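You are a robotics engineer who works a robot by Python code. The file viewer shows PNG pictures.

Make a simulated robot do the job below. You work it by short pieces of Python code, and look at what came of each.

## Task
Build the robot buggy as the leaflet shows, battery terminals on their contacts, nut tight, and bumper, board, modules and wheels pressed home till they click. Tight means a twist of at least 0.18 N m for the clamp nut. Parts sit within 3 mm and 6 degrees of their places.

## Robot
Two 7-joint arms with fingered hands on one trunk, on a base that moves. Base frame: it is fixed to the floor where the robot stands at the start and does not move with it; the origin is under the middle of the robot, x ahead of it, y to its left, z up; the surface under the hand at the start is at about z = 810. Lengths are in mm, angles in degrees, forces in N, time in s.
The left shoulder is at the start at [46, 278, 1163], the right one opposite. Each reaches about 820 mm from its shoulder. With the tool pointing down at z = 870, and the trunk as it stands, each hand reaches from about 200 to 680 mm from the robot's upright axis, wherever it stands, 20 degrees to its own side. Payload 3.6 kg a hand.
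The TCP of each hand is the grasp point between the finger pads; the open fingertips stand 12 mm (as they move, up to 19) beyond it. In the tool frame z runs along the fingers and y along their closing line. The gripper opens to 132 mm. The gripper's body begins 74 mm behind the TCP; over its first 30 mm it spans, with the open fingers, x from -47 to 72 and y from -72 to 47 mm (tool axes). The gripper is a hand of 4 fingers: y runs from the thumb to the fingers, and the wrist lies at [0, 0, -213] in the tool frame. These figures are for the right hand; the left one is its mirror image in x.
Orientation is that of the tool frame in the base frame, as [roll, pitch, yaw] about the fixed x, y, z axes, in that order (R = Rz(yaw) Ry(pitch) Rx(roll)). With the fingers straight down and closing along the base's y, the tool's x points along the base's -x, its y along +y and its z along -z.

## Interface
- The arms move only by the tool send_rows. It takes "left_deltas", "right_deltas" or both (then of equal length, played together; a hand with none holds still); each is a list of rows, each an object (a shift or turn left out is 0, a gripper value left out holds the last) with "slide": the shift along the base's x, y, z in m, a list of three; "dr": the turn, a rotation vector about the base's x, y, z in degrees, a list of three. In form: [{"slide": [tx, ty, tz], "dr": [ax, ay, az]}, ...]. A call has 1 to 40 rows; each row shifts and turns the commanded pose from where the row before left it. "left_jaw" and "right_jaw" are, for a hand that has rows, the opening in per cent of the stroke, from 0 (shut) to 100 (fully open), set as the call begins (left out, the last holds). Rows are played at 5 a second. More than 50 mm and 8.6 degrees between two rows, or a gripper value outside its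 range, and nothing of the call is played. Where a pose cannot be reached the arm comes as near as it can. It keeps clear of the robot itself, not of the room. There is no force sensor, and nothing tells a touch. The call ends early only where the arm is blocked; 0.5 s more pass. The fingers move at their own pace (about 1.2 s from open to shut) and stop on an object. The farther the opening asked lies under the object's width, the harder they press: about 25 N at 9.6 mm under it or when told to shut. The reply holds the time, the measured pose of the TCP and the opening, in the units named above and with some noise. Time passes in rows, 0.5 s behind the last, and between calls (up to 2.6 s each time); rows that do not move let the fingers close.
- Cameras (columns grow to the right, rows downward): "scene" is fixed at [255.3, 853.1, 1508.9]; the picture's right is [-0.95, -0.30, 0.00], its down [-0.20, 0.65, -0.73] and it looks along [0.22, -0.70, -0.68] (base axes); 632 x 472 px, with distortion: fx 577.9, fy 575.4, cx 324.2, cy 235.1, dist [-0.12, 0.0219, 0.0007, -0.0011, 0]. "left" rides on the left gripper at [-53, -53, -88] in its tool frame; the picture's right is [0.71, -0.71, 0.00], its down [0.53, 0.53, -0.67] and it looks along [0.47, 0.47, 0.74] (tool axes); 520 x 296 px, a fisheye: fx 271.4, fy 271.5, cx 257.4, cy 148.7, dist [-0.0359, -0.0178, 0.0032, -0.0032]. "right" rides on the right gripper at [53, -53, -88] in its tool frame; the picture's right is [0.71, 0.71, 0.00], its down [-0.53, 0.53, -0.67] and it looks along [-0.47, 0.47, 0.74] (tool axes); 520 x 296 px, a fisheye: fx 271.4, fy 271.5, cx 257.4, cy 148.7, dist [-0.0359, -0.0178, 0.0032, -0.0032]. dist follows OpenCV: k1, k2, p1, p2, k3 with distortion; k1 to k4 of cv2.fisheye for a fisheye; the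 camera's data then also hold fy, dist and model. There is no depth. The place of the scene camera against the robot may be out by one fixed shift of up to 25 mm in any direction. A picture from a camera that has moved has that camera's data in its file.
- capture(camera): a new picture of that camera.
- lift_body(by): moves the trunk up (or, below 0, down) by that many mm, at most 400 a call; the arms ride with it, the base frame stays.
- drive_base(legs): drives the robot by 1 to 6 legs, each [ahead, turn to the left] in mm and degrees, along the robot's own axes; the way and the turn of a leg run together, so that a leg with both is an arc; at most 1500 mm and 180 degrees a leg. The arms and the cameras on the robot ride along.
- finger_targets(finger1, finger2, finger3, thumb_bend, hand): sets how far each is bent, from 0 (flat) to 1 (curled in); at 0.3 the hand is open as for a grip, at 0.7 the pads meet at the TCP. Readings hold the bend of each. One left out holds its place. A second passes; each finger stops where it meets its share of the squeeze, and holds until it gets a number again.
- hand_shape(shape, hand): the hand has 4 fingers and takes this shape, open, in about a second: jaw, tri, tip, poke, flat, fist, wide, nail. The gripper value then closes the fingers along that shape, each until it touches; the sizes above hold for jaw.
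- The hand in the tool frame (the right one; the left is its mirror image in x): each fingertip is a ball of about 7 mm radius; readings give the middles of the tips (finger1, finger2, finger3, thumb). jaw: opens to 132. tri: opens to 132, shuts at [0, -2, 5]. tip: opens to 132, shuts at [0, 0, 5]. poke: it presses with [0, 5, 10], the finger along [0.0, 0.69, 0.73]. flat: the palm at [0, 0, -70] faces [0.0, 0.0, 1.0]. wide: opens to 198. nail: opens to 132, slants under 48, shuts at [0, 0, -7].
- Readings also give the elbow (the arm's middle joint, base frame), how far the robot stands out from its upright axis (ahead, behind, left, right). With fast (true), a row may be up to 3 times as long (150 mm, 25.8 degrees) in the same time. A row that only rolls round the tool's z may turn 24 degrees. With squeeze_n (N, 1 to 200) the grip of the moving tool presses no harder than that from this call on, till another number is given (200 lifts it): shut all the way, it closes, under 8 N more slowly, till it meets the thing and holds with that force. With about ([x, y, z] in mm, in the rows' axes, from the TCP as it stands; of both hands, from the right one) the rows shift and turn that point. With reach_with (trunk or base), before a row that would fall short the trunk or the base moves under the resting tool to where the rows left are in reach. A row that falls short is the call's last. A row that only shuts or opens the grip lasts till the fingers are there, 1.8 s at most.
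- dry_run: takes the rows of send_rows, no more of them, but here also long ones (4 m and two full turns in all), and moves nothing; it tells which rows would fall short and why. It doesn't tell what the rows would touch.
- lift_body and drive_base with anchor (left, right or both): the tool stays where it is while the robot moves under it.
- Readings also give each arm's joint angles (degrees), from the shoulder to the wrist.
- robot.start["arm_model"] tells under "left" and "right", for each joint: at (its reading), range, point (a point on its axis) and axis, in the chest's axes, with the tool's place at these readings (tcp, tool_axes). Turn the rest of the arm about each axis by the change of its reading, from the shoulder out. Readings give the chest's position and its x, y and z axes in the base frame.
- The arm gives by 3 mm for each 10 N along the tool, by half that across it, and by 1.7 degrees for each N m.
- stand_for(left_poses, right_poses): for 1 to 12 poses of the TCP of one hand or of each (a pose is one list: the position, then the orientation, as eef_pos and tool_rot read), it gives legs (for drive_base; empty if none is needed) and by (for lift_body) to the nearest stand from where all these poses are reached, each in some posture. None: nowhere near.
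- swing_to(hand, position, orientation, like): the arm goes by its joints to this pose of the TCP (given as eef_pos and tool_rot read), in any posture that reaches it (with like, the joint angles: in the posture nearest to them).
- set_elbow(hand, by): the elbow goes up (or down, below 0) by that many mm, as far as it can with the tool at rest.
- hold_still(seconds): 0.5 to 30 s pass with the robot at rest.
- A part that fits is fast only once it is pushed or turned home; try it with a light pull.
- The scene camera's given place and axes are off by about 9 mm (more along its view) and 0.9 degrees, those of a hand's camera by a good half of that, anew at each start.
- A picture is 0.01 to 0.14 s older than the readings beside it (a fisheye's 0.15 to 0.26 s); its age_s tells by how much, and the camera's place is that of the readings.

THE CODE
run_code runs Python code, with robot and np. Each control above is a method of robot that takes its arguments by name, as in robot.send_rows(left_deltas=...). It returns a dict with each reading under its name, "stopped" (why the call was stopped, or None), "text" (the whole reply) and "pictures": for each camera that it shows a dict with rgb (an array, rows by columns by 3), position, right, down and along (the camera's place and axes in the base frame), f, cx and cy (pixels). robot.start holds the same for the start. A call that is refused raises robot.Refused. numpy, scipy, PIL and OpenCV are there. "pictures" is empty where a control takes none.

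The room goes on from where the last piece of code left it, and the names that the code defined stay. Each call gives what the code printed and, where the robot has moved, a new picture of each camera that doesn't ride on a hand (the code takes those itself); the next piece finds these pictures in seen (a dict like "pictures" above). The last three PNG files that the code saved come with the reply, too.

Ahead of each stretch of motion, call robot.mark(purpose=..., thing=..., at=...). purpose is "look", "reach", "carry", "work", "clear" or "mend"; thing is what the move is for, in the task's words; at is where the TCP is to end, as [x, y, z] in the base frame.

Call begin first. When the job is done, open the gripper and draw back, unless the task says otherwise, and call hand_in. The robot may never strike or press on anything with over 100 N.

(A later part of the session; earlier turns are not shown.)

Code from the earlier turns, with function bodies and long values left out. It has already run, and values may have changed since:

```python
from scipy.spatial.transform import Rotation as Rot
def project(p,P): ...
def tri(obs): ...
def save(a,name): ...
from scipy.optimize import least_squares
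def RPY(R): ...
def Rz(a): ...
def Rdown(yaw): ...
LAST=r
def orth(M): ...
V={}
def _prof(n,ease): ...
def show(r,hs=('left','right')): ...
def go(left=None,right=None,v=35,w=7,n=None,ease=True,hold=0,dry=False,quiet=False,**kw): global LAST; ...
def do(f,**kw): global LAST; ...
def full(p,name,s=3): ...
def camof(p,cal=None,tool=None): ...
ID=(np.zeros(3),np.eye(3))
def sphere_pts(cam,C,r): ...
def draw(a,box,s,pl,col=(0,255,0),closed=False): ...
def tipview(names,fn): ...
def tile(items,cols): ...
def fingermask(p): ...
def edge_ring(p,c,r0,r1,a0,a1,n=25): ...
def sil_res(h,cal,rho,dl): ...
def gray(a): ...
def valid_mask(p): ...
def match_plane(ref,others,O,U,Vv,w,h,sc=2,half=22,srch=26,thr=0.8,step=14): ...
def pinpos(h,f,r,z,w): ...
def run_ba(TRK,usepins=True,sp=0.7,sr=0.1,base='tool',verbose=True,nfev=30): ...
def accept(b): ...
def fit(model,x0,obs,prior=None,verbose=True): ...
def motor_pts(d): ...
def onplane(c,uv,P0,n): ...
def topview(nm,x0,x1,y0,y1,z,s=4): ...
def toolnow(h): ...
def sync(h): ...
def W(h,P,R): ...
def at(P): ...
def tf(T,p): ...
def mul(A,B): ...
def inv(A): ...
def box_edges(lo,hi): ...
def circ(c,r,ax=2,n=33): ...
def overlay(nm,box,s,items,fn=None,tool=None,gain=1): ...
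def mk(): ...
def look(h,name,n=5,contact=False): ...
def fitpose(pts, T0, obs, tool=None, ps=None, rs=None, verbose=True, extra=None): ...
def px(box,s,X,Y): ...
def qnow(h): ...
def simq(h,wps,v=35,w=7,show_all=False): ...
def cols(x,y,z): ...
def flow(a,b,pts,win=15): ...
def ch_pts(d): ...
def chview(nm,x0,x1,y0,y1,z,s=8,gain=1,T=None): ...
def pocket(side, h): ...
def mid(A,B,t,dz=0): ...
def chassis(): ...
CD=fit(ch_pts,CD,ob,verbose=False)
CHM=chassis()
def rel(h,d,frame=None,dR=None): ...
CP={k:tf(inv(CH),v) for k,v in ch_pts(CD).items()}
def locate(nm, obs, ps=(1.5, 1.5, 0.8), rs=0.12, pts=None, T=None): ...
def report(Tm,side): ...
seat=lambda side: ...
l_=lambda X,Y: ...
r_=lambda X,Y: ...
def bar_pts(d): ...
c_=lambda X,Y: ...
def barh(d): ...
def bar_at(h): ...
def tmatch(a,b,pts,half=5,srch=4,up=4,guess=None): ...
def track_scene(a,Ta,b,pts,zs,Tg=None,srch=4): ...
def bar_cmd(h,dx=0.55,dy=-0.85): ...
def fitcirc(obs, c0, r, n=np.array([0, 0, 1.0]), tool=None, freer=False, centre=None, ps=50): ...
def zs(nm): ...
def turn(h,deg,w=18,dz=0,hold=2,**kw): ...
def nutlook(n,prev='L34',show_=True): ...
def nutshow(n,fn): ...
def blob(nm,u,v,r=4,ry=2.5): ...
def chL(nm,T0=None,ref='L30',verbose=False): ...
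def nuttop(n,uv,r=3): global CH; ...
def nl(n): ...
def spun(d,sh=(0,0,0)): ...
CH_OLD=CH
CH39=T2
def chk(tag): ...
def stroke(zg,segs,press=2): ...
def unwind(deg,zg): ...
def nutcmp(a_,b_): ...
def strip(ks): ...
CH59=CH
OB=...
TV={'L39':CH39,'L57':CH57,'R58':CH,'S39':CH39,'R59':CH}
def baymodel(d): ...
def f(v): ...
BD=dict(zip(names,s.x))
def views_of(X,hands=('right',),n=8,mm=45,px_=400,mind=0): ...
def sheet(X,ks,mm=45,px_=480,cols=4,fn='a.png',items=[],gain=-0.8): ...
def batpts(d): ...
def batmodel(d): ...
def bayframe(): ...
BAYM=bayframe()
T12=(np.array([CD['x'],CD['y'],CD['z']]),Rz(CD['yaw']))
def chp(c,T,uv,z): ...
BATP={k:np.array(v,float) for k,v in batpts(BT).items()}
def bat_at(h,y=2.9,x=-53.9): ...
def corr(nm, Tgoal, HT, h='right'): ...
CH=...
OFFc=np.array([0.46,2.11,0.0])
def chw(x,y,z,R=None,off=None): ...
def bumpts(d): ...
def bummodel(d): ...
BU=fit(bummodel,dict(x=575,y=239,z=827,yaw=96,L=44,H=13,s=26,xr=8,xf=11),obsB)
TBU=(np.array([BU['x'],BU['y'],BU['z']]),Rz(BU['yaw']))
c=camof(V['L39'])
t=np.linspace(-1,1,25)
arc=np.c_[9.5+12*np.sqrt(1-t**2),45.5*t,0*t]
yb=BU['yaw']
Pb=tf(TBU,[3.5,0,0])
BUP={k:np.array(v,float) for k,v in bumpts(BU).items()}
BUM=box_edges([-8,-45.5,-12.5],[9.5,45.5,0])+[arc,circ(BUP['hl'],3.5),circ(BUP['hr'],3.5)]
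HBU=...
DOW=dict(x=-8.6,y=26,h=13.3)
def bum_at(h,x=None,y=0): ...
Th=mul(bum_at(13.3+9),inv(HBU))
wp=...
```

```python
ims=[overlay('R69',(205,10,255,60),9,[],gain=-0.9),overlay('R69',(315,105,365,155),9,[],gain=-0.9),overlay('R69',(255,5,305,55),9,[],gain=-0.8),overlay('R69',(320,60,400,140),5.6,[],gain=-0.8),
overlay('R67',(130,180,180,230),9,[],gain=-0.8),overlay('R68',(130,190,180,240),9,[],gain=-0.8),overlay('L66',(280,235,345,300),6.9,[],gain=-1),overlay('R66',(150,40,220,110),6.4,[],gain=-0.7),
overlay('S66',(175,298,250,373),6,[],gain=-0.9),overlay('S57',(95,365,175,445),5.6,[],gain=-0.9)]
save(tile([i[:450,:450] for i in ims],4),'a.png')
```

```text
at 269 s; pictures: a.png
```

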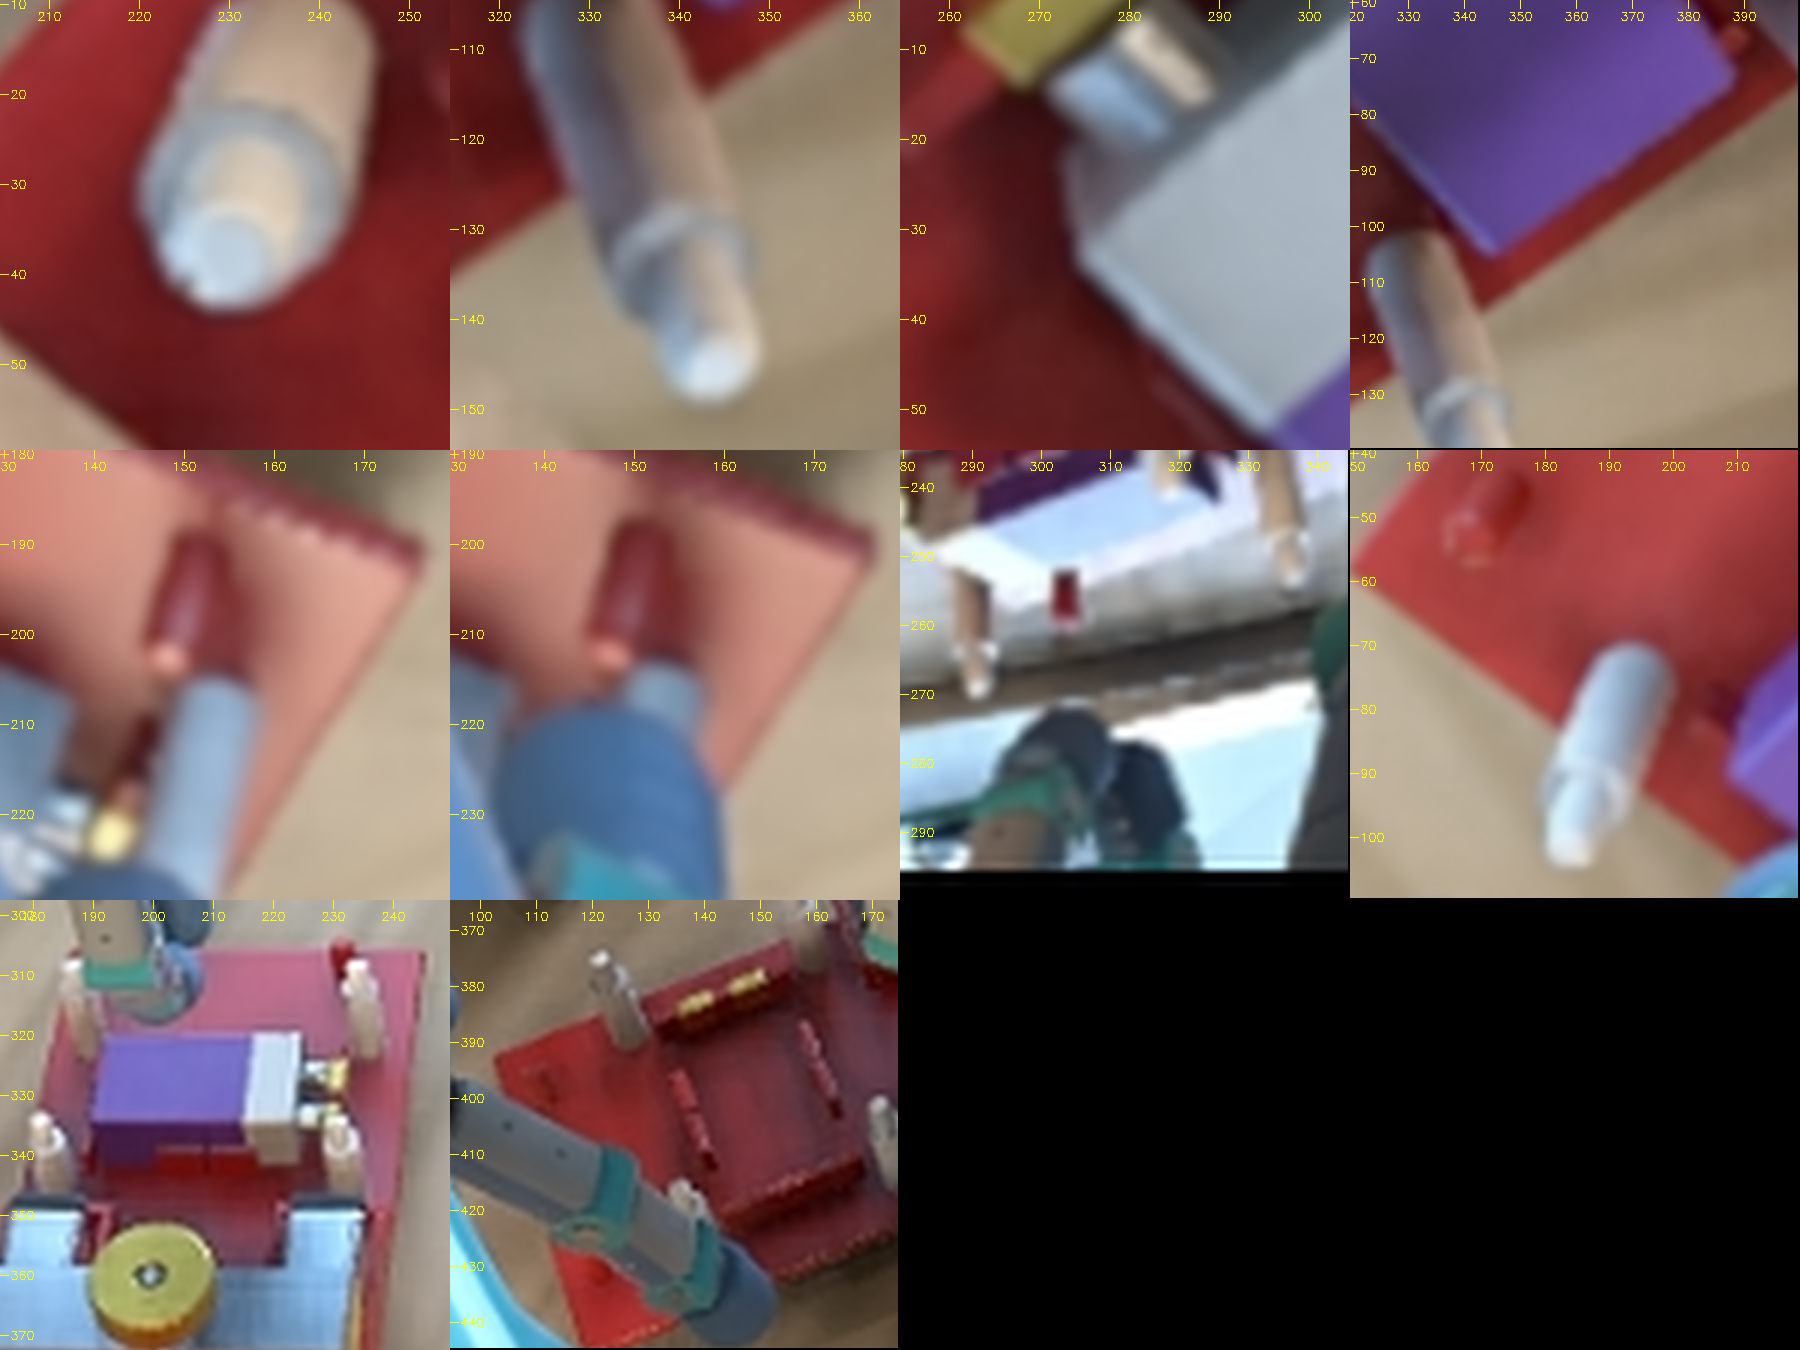

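```python
OB.update({'R69':dict(FR=(229.8,38.2),sFR=(232.5,30.3),FL=(343.8,145.2),sFL=(340.5,134),B=(274.5,33.5),C=(345.3,105.7),D=(388.7,73.5)),
'R66':dict(dL=(168,53.5),FL=(183.8,101.7),sFL=(186.3,93),FR=(273.3,14.3),RR=(333,77),B=(265.3,35.7),A=(298.5,66.7),C=(208.5,90.3),pFL=(149.3,58)),
'R62':dict(FR=(283,42.3),RR=(354.3,118.8),RL=(245,191),dL=(151,84.3),dR=(223,1.8)),
'R64':dict(FR=(282.3,44.3),RR=(353.8,119.8),RL=(243.3,191.8),FL=(172,148.5),B=(270.3,66.5),A=(310.5,101.7),D=(240.7,155.7),C=(200.8,130.5)),
'L21':dict(FR=(271.3,260.7),sFR=(271,249.5),dR=(301.2,243.2),RL=(313,175),sRL=(311.5,162),pFR=(288.5,241.5),fr=(290,214),rr=(254.5,193)),
'L66':dict(FR=(290.7,269),FL=(336.5,253),dR=(303.8,260),RL=(318.3,240.7),C=(325.7,242)),
'S66':dict(FR=(234,308.7),RR=(230.7,334.5),RL=(181.3,334),dR=(231.5,305),FL=(186.3,308.5)),
'L13':dict(FR=(107.5,25.5),RR=(214.5,98.5),sFR=(117.5,18.5),sRR=(215,86.5),fr=(120.3,57),fl=(101.5,93.3),rr=(174.3,92.3),rl=(150.5,124))})
TV.update({'R69':CH,'R66':CH,'R62':CH59,'R64':CH,'L21':CH_OLD,'L66':CH,'S66':CH,'L13':T12,'R58':CH59,'R59':CH59}); TV['L21']=T12
def baymodel2(d):
    p=baymodel(d)
    for k in('FL','FR','RL','RR'): p['s'+k]=np.r_[p[k][:2],d['sz']]
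    T=(np.array([d['bx'],d['by'],d['bz']]),Rz(d['bw']))
    for k in 'ABCD': p[k]=tf(T,BATP[k])
    p['pFL'][2]=p['pFR'][2]=d['pz']
    return p
x0=dict(BD); x0.update(sz=23.5,bx=-53.9,by=2.5,bz=17.5,bw=-90,pz=0.5)
names=list(x0); vs=list(OB); cams={k:camof(V[k]) for k in vs}
def f(v):
    d=dict(zip(names,v)); P=baymodel2(d); r=[]
    for i,k in enumerate(vs):
        e=v[len(names)+6*i:len(names)+6*i+6]; T=mul(TV[k],(e[:3],Rot.from_rotvec(np.radians(e[3:])).as_matrix()))
        r+=[(project(cams[k],tf(T,P[q]))-np.array(uv))/(1.2 if q[0]=='p' else 0.5) for q,uv in OB[k].items()]
        r.append(e/np.array([2,2,0.8,.3,.3 if k!='R58' else 1,.6]))
    r.append([(d[k]-CD[k])/0.3 for k in('sf','sr','sy','sh','w')])
    return np.concatenate(r)
s=least_squares(f,np.r_[[x0[k] for k in names],np.zeros(6*len(vs))],loss='soft_l1',f_scale=1.5)
sd=np.sqrt(np.diag(np.linalg.pinv(s.jac.T@s.jac))); BD=dict(zip(names,s.x)); print(' '.join(f'{k}={BD[k]:.2f}±{e:.2f}' for k,e in zip(names,sd)))
E=s.x[len(names):].reshape(-1,6); BAY=baymodel2(BD); PTS={**CP,**BAY}
TE={k:mul(TV[k],(e[:3],Rot.from_rotvec(np.radians(e[3:])).as_matrix())) for k,e in zip(vs,E)}
for k,e in zip(vs,E): print(k,e,{q:np.round(project(cams[k],tf(TE[k],BAY[q]))-np.array(uv),1).tolist() for q,uv in OB[k].items() if q[0]=='d' or k=='R69'})
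Tb=mul(inv(TE['R69']),mul(V['R69']['tool'],HBU)); print('bumper in chassis',Tb[0],RPY(Tb[1]))
for h,uvR,uvL in(('hr',(208.2,92.5),(304.3,272.8)),('hl',(299,163.5),(338,261))):
    def chc(k,kk):
        c=dict(camof(V[k])); Ti=inv(TE[kk]); c['position']=tf(Ti,c['position'])
        for a_ in('right','down','along'): c[a_]=Ti[1]@c[a_]
        return c
    print(h,tri([(chc('R69','R69'),uvR),(chc('L69','L66'),uvL)]))
```

```text
dx=-8.53±0.26 dy=25.88±0.14 dh=13.10±0.36 f=-38.53±0.25 r=-68.74±0.25 y1=11.80±0.19 y0=-11.59±0.17 rh=10.23±0.33 cf=-47.22±0.65 cr=-59.97±0.70 cy=-28.41±0.53 ch=10.65±0.78 wf=-38.61±0.37 wy=-28.66±0.38 wh=8.72±0.53 lr=-68.27±0.72 ly=28.83±0.44 lh=11.55±0.72 sf=-31.62±0.20 sr=-77.26±0.22 sy=33.82±0.10 sh=32.30±0.25 w=44.49±0.24 sz=24.25±0.33 bx=-53.73±0.23 by=2.70±0.18 bz=18.13±0.37 bw=-89.02±0.22 pz=0.06±0.62
L39 [-1.25 -0.14 -0.22 -0.17 -0.03  0.12] {'dL': [0.5, -0.4], 'dR': [0.3, -0.1]}
L57 [-0.77 -0.17 -0.29  0.16  0.18 -0.1 ] {'dL': [-0.3, -0.6], 'dR': [0.3, 1.3]}
R58 [-0.92 -1.    0.18  0.39  0.52 -0.08] {'dL': [0.3, -0.0], 'dR': [0.1, 0.5]}
S39 [ 0.79  0.19  0.13 -0.12  0.    0.12] {'dL': [-0.2, -0.2]}
R59 [-0.61  0.57  0.05  0.02  0.13  0.03] {'dR': [1.7, 0.2]}
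R69 [ 2.86 -0.04  0.41  0.02  0.15  0.06] {'FR': [0.3, -0.4], 'sFR': [-0.2, 0.6], 'FL': [0.3, 0.2], 'sFL': [-0.2, -0.1], 'B': [-0.1, -0.1], 'C': [0.1, -0.2], 'D': [-0.2, 0.1]}
R66 [ 2.09 -0.75  1.36  0.05 -0.    0.05] {'dL': [0.9, -0.3]}
R62 [ 0.1  -0.17  0.09 -0.1  -0.1  -0.08] {'dL': [0.4, 0.3], 'dR': [-0.0, 0.1]}
R64 [-0.04  0.02  0.15  0.03 -0.3  -0.06] {}
L21 [-0.16  1.22 -1.03  0.28 -0.37  0.48] {'dR': [0.0, -0.5]}
L66 [-0.19 -0.34  0.16 -0.12 -0.07  0.24] {'dR': [-0.1, -0.5]}
S66 [ 1.34 -0.17  0.27  0.04 -0.02 -0.02] {'dR': [-0.1, 0.2]}
L13 [ 0.15  0.38 -0.12 -0.12 -0.03  0.25] {}
bumper in chassis [-11.02   0.2   34.64] [-0.14 -0.03  0.12]
hr (array([-10.94, -25.68,  34.82]), [array([0. , 0.5]), array([-0.1, -0.1])])
hl (array([-11.15,  26.04,  34.78]), [array([-0.,  0.]), array([-0., -0.])])
at 269 s; pictures: none, as the robot has not moved
```

```python
X=tf(CH,[-20,0,-5]); L=views_of(X,hands=('right','left'))
out=[]
for d,k,uv in L:
    c=camof(V[k]); el=np.degrees(np.arcsin((c['position'][2]-X[2])/d))
    if el<27 and k[1:].rstrip('b').isdigit() and not 38<int(k[1:].rstrip('b'))<58: out.append((round(el),k,round(d)))
print(sorted(out))
sheet(X,[k for _,k,_ in sorted(out)[:12]],mm=75,gain=-0.6)
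```

```text
[(9, 'R20', 529), (9, 'R21', 528), (12, 'R12', 477), (12, 'R13', 470), (13, 'R19', 534), (15, 'R18', 556), (16, 'R22', 511), (18, 'R11', 493), (20, 'R4', 283), (20, 'R5', 283), (21, 'R14', 454), (22, 'R60', 353)]
at 269 s; pictures: a.png
```

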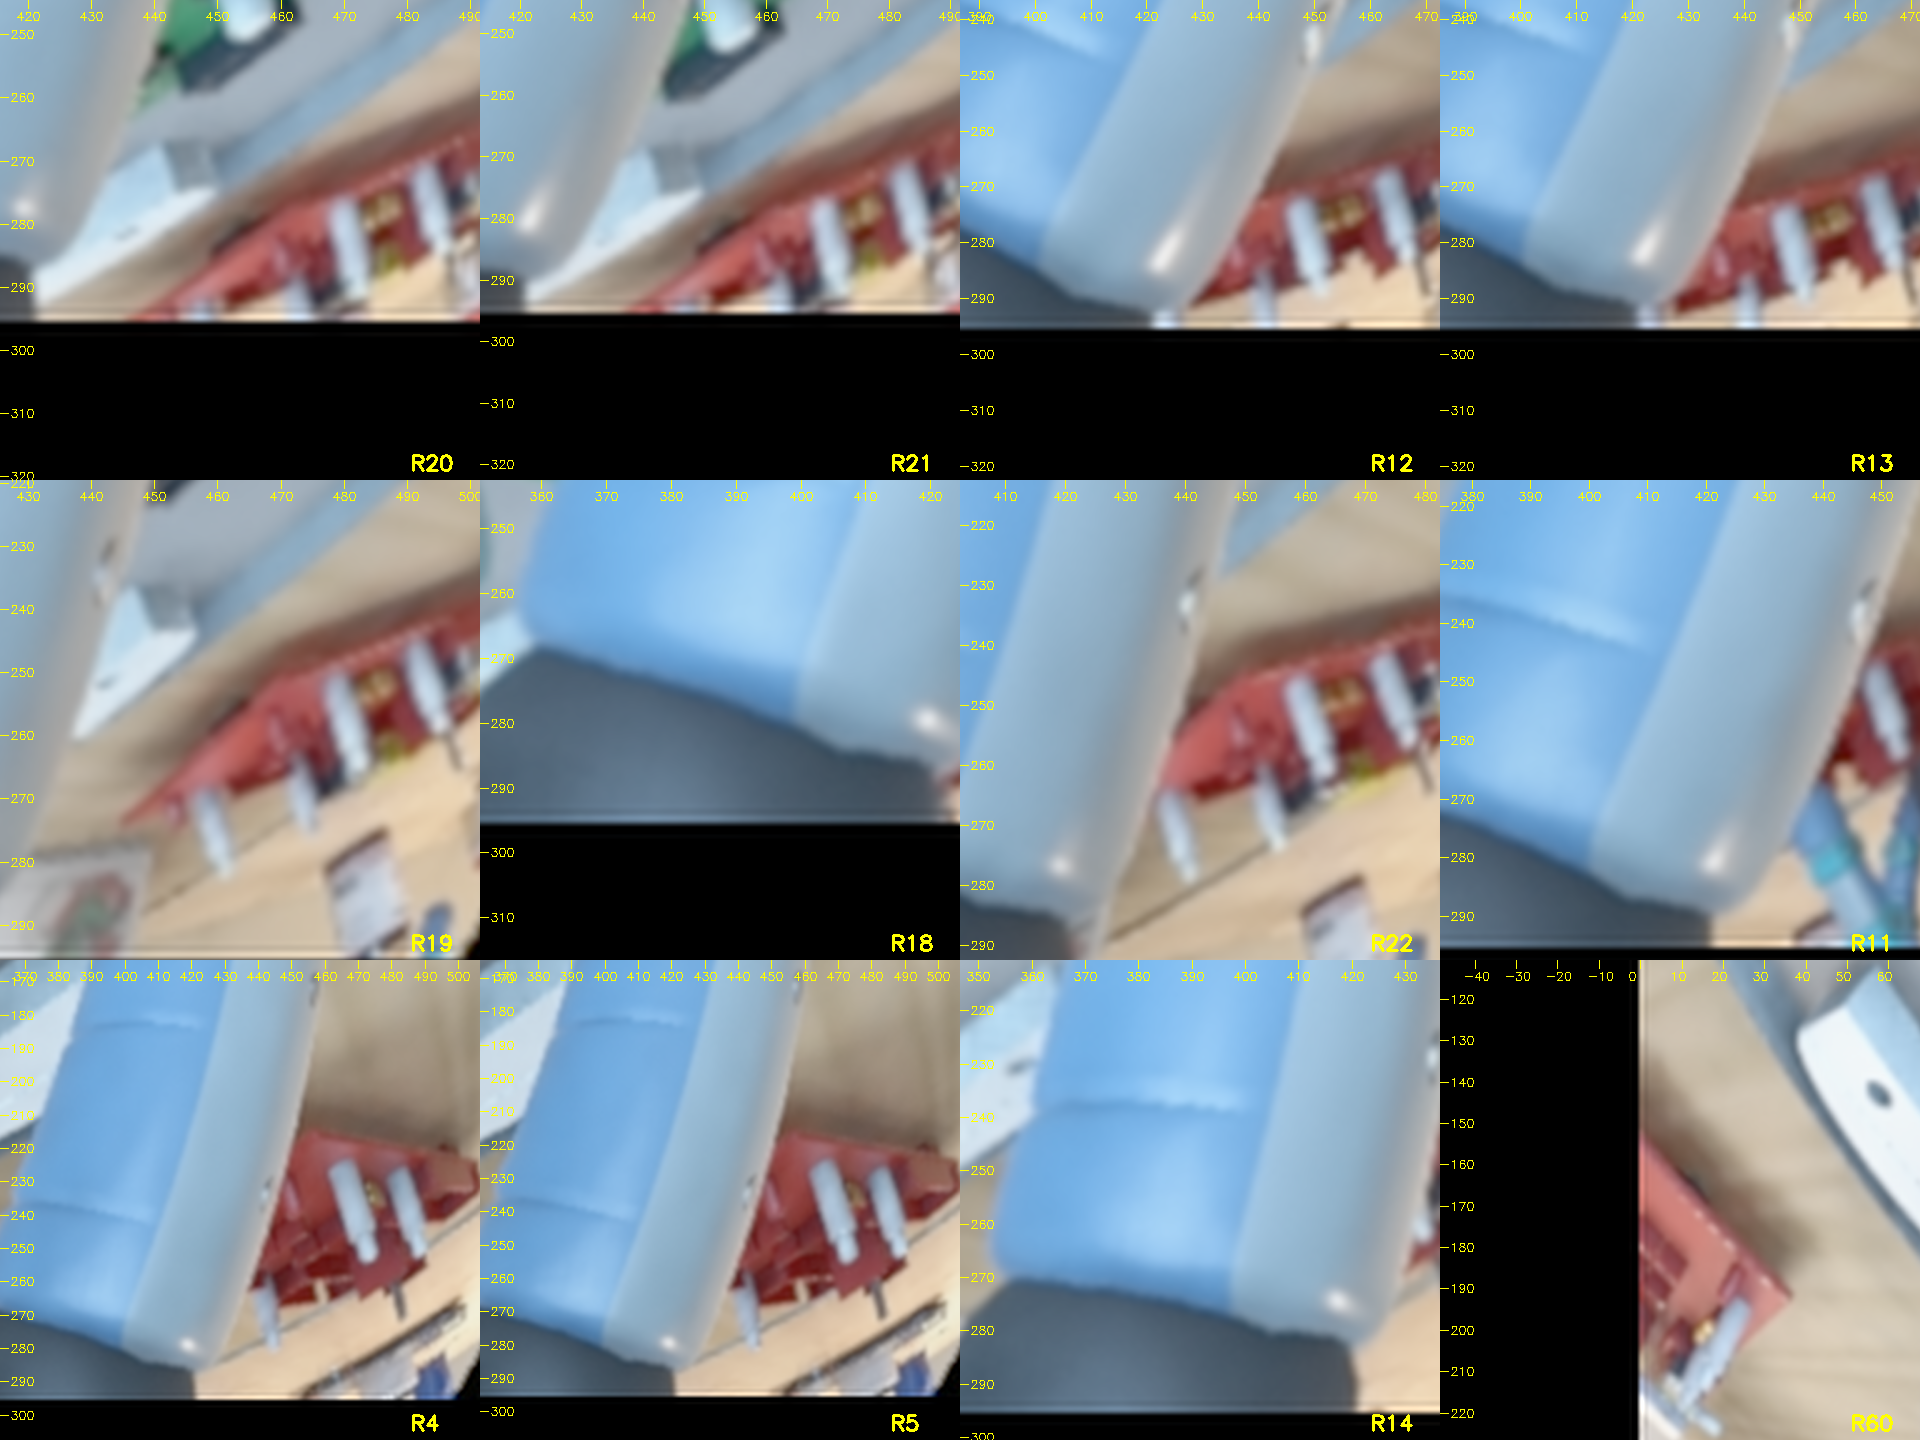

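```python
ims=[overlay('R60',(0,130,70,210),8,[],gain=-0.5),overlay('R61',(0,140,70,220),8,[],gain=-0.5),overlay('R68',(90,150,190,240),6,[],gain=-0.5),overlay('R19',(435,220,520,290),7,[],gain=-0.5),overlay('R20',(435,245,520,296),7,[],gain=-0.5),overlay('S66',(0,190,80,260),8,[],gain=-0.7)]
save(tile([i[:640,:640] for i in ims],3),'a.png')
```

```text
at 269 s; pictures: a.png
```

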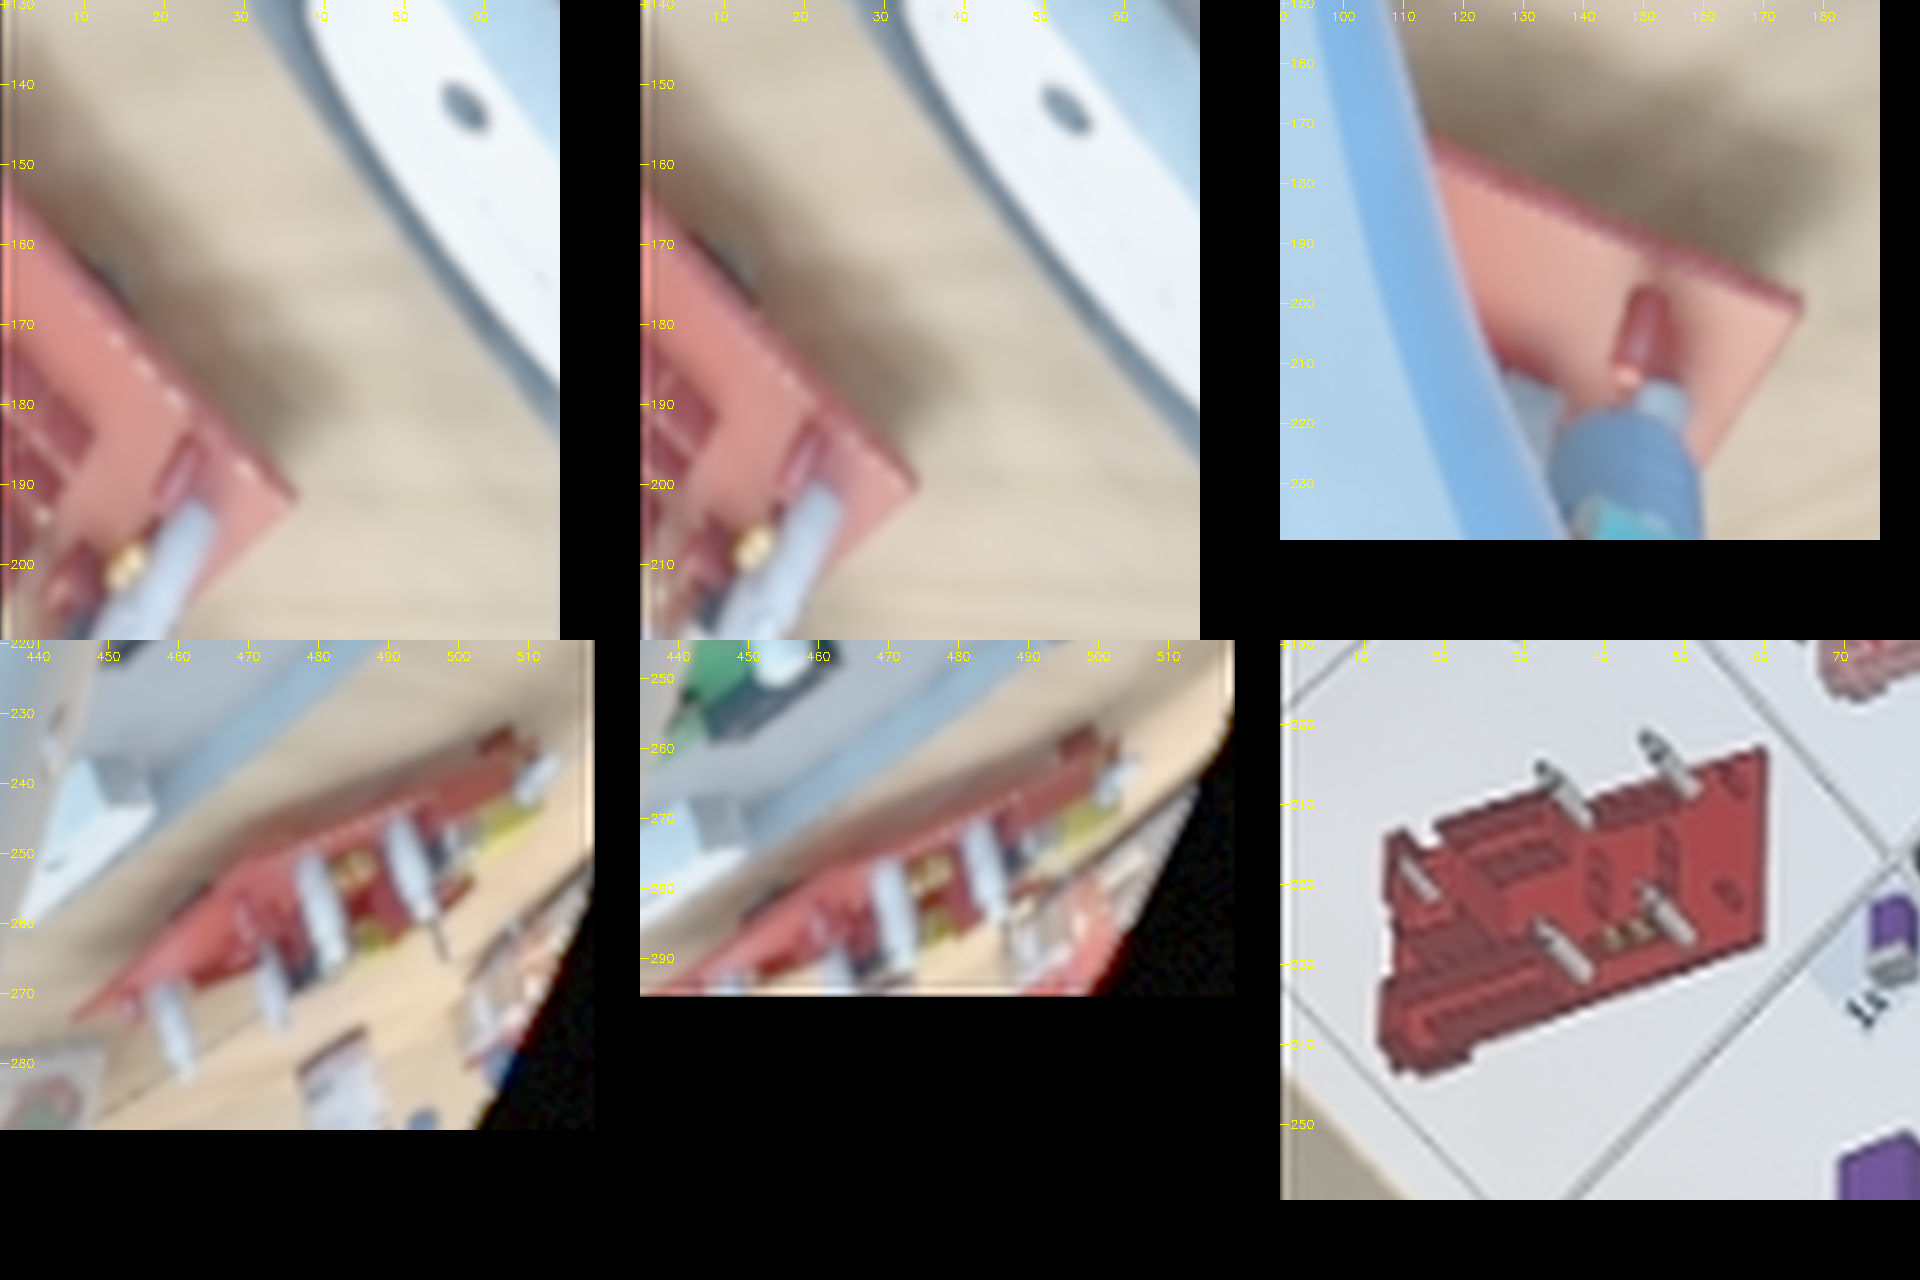

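```python
def relcorr(nm,Tch_seen,Tgoal_ch,HT):
    # Tch_seen: the chassis as seen from view nm with its nominal tool pose; goal in the chassis frame
    p=V[nm]; Tn=p['tool']; Tt=mul(mul(Tch_seen,Tgoal_ch),inv(HT))
    return (p['cmd']+Tt[0]-Tn[0],Tt[1]@Tn[1].T@p['cmdR'])
CH=mul(CH,(np.array([1.3,-0.2,0]),np.eye(3)))
def bcmd(h): return relcorr('R69',TE['R69'],(np.array([BD['dx'],0,h+12.5]),np.eye(3)),HBU)
go(right=[bcmd(17),bcmd(8)],v=3,hold=3)
look('right','R70',5); look('left','L70',6); print(zs('R69'),zs('R70'))
NP=[(266,243),(303,191),(224,228),(318,240),(336.5,253)]
def lshift(a,b,pts=NP): m=tmatch(a,b,pts,half=5,srch=5); return np.c_[m[:,:2]-np.array(pts),m[:,2]].round(2).tolist()
print(lshift('L69','L70'))
overlay('R70',(130,0,400,220),6,[(mul(V['R70']['tool'],HBU),BUM)],'a.png',gain=-0.9); overlay('L70',(250,220,350,296),12,[],'b.png',gain=-0.9);
```

```text
right: pos [585.9 358.6 844.6] err [ 1.03  0.63 -0.59] rot err [0.   0.22 0.14] open 90.6 bend [0.1, 0.45, 0.1, 0.45] q [73.5, 16.0, -66.2, 70.2, 71.1, -89.9, 55.0]
[859.34   1.3    3.05   1.07   0.15   1.25   0.76   0.07   0.15   0.18] [845.19  -0.01   2.96   2.08   1.03   0.63  -0.59   0.05   0.28   0.34]
[[-0.02, -0.01, 0.97], [-0.05, -0.04, 0.99], [-0.07, -0.01, 1.0], [-0.07, 0.13, 0.78], [5.0, 5.0, 0.48]]
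at 271 s; pictures: scene, a.png, b.png
```

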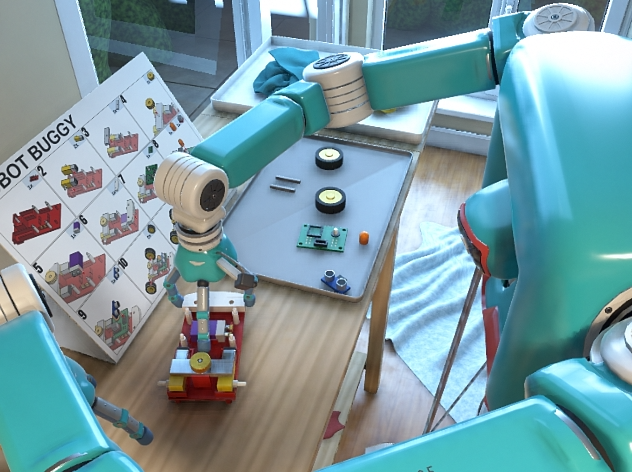

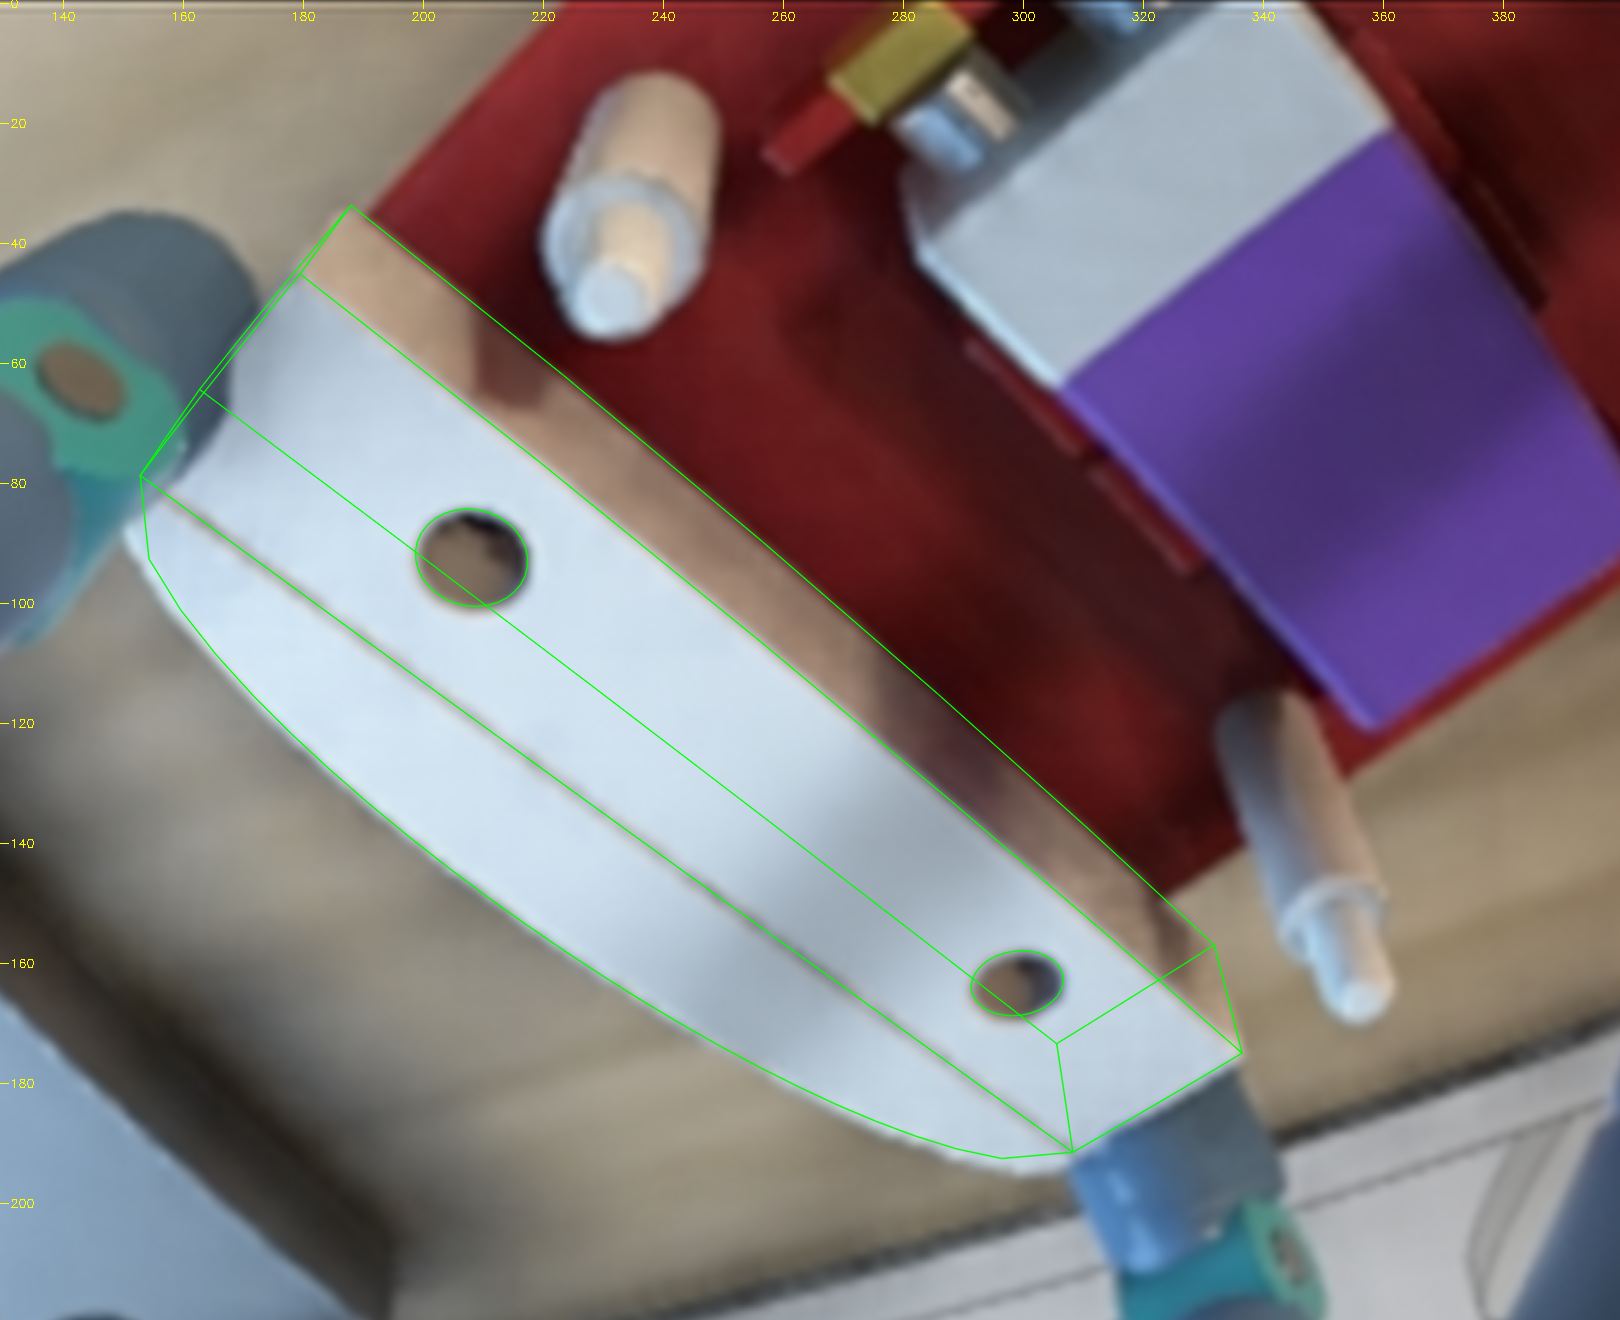

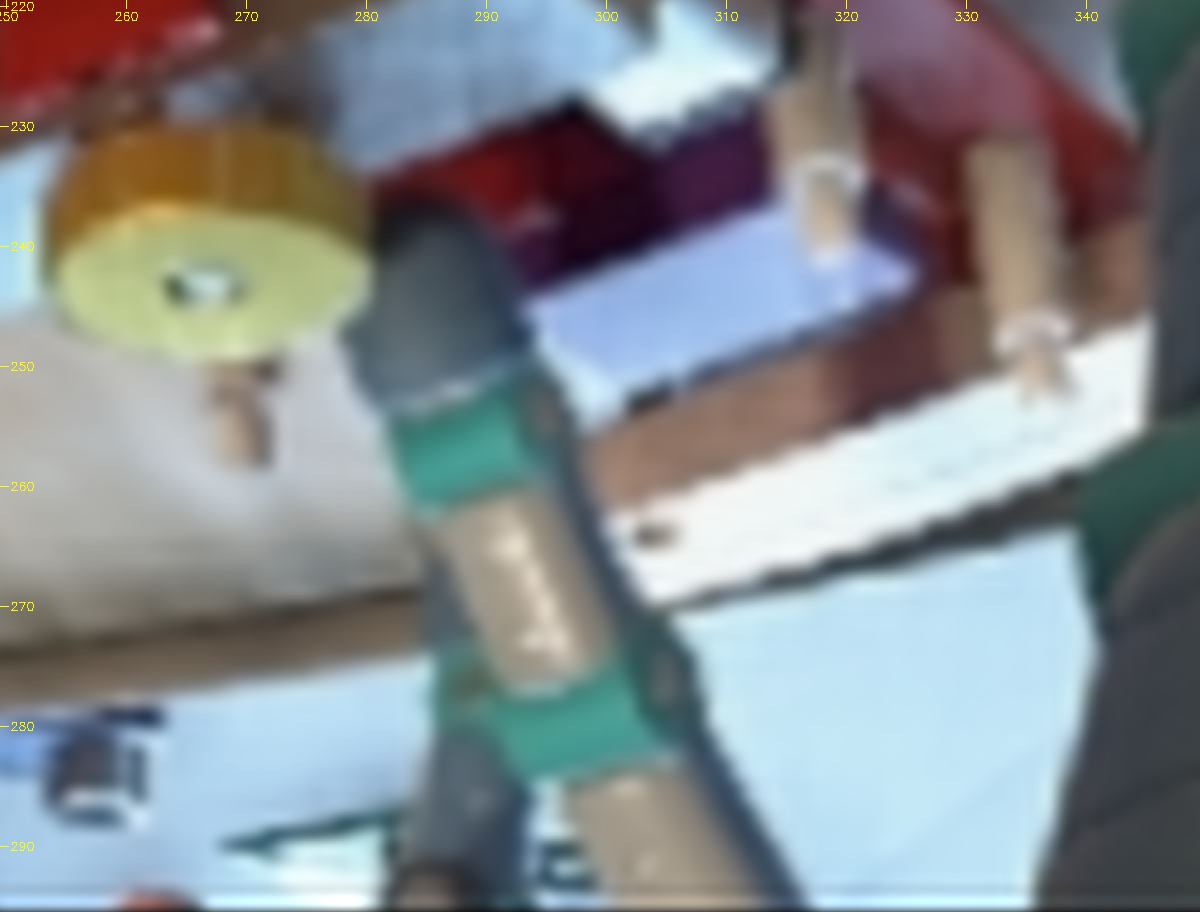

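```python
def bumrel(nm,obs,hobs=None):
    T=fitpose(PTS,TE['R69'],[(nm,k,uv,0.4) for k,uv in obs.items()],ps=[5,5,5],rs=[1,1,1],verbose=False)
    H=HBU if hobs is None else fitpose(BUP,HBU,[(nm,k,uv,0.3) for k,uv in hobs.items()],tool=ID,ps=[1,1,2],rs=[1,1,1],verbose=False)
    Tb=mul(inv(T),mul(V[nm]['tool'],H)); print(nm,'bumper',Tb[0]-[0,0,12.5],RPY(Tb[1]),'chassis rpy',RPY(T[1]),'in hand',H[0]-HBU[0]); return T
O70=dict(FR=(231.3,49.3),FL=(355.3,166.3),B=(282.3,42.3),C=(358.3,121.7))
bumrel('R70',O70)
robot.mark(purpose='work',thing='bumper',at=at(bcmd(1.7)[0]))
def track(a,b,O,dz):
    c=camof(V[b]); g=[project(c,tf(TE['R69'],PTS[k]))-project(camof(V[a]),tf(TE['R69'],PTS[k]))+np.array(O[k]) for k in O]
    m=tmatch(a,b,list(O.values()),half=7,srch=9,guess=g); return {k:tuple(q[:2]) for k,q in zip(O,m)},m[:,2]
HO=dict(hr=(208.2,92.5),hl=(299,163.5),rrb=(187,33),rl=(337,175.5))
def bumcheck(n):
    look('right','R%d'%n,4); look('left','L%d'%n,5); print(zs('R%d'%n),LAST['right_fingertips']); print(lshift('L69','L%d'%n)[:4])
    O,q=track('R70','R%d'%n,O70,0); m=tmatch('R70','R%d'%n,list(HO.values()),half=11,srch=5); print(q,m[:,2])
    bumrel('R%d'%n,O,{k:tuple(x[:2]) for k,x in zip(HO,m)})
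go(right=[bcmd(-1.5)],v=2.5,hold=3); bumcheck(71)
overlay('R71',(130,0,400,220),6,[],'a.png',gain=-0.9); overlay('L71',(250,220,350,296),12,[],'b.png',gain=-0.9);
```

```text
R70 bumper [-8.76 -0.07  8.45] [ 0.05 -1.06  0.33] chassis rpy [ -0.17   1.24 -70.72] in hand [0. 0. 0.]
right: pos [586.5 359.3 839. ] err [1.63 1.3  3.31] rot err [0.04 0.13 0.24] open 90.6 bend [0.1, 0.45, 0.1, 0.45] q [73.9, 16.2, -67.9, 69.8, 72.0, -88.3, 55.0]
[835.69  -0.27   2.66   2.25   1.63   1.3    3.31   0.09   0.12   0.31] [[91.9, -0.3, -6.6], [0.1, 48.9, 4.4], [-93.0, -0.4, -7.5], [-0.2, -49.8, 5.7]]
[[0.11, 0.03, 0.84], [0.26, -0.24, 0.98], [0.11, -0.11, 0.99], [0.19, -0.13, 0.75]]
[0.86 0.98 1.   0.95] [0.96 0.97 0.99 0.96]
R71 bumper [-8.35  0.45  2.02] [ 1.14 -0.36  0.51] chassis rpy [ -1.29   0.74 -71.2 ] in hand [ 0.1  -0.23 -1.51]
at 273 s; pictures: scene, a.png, b.png
```

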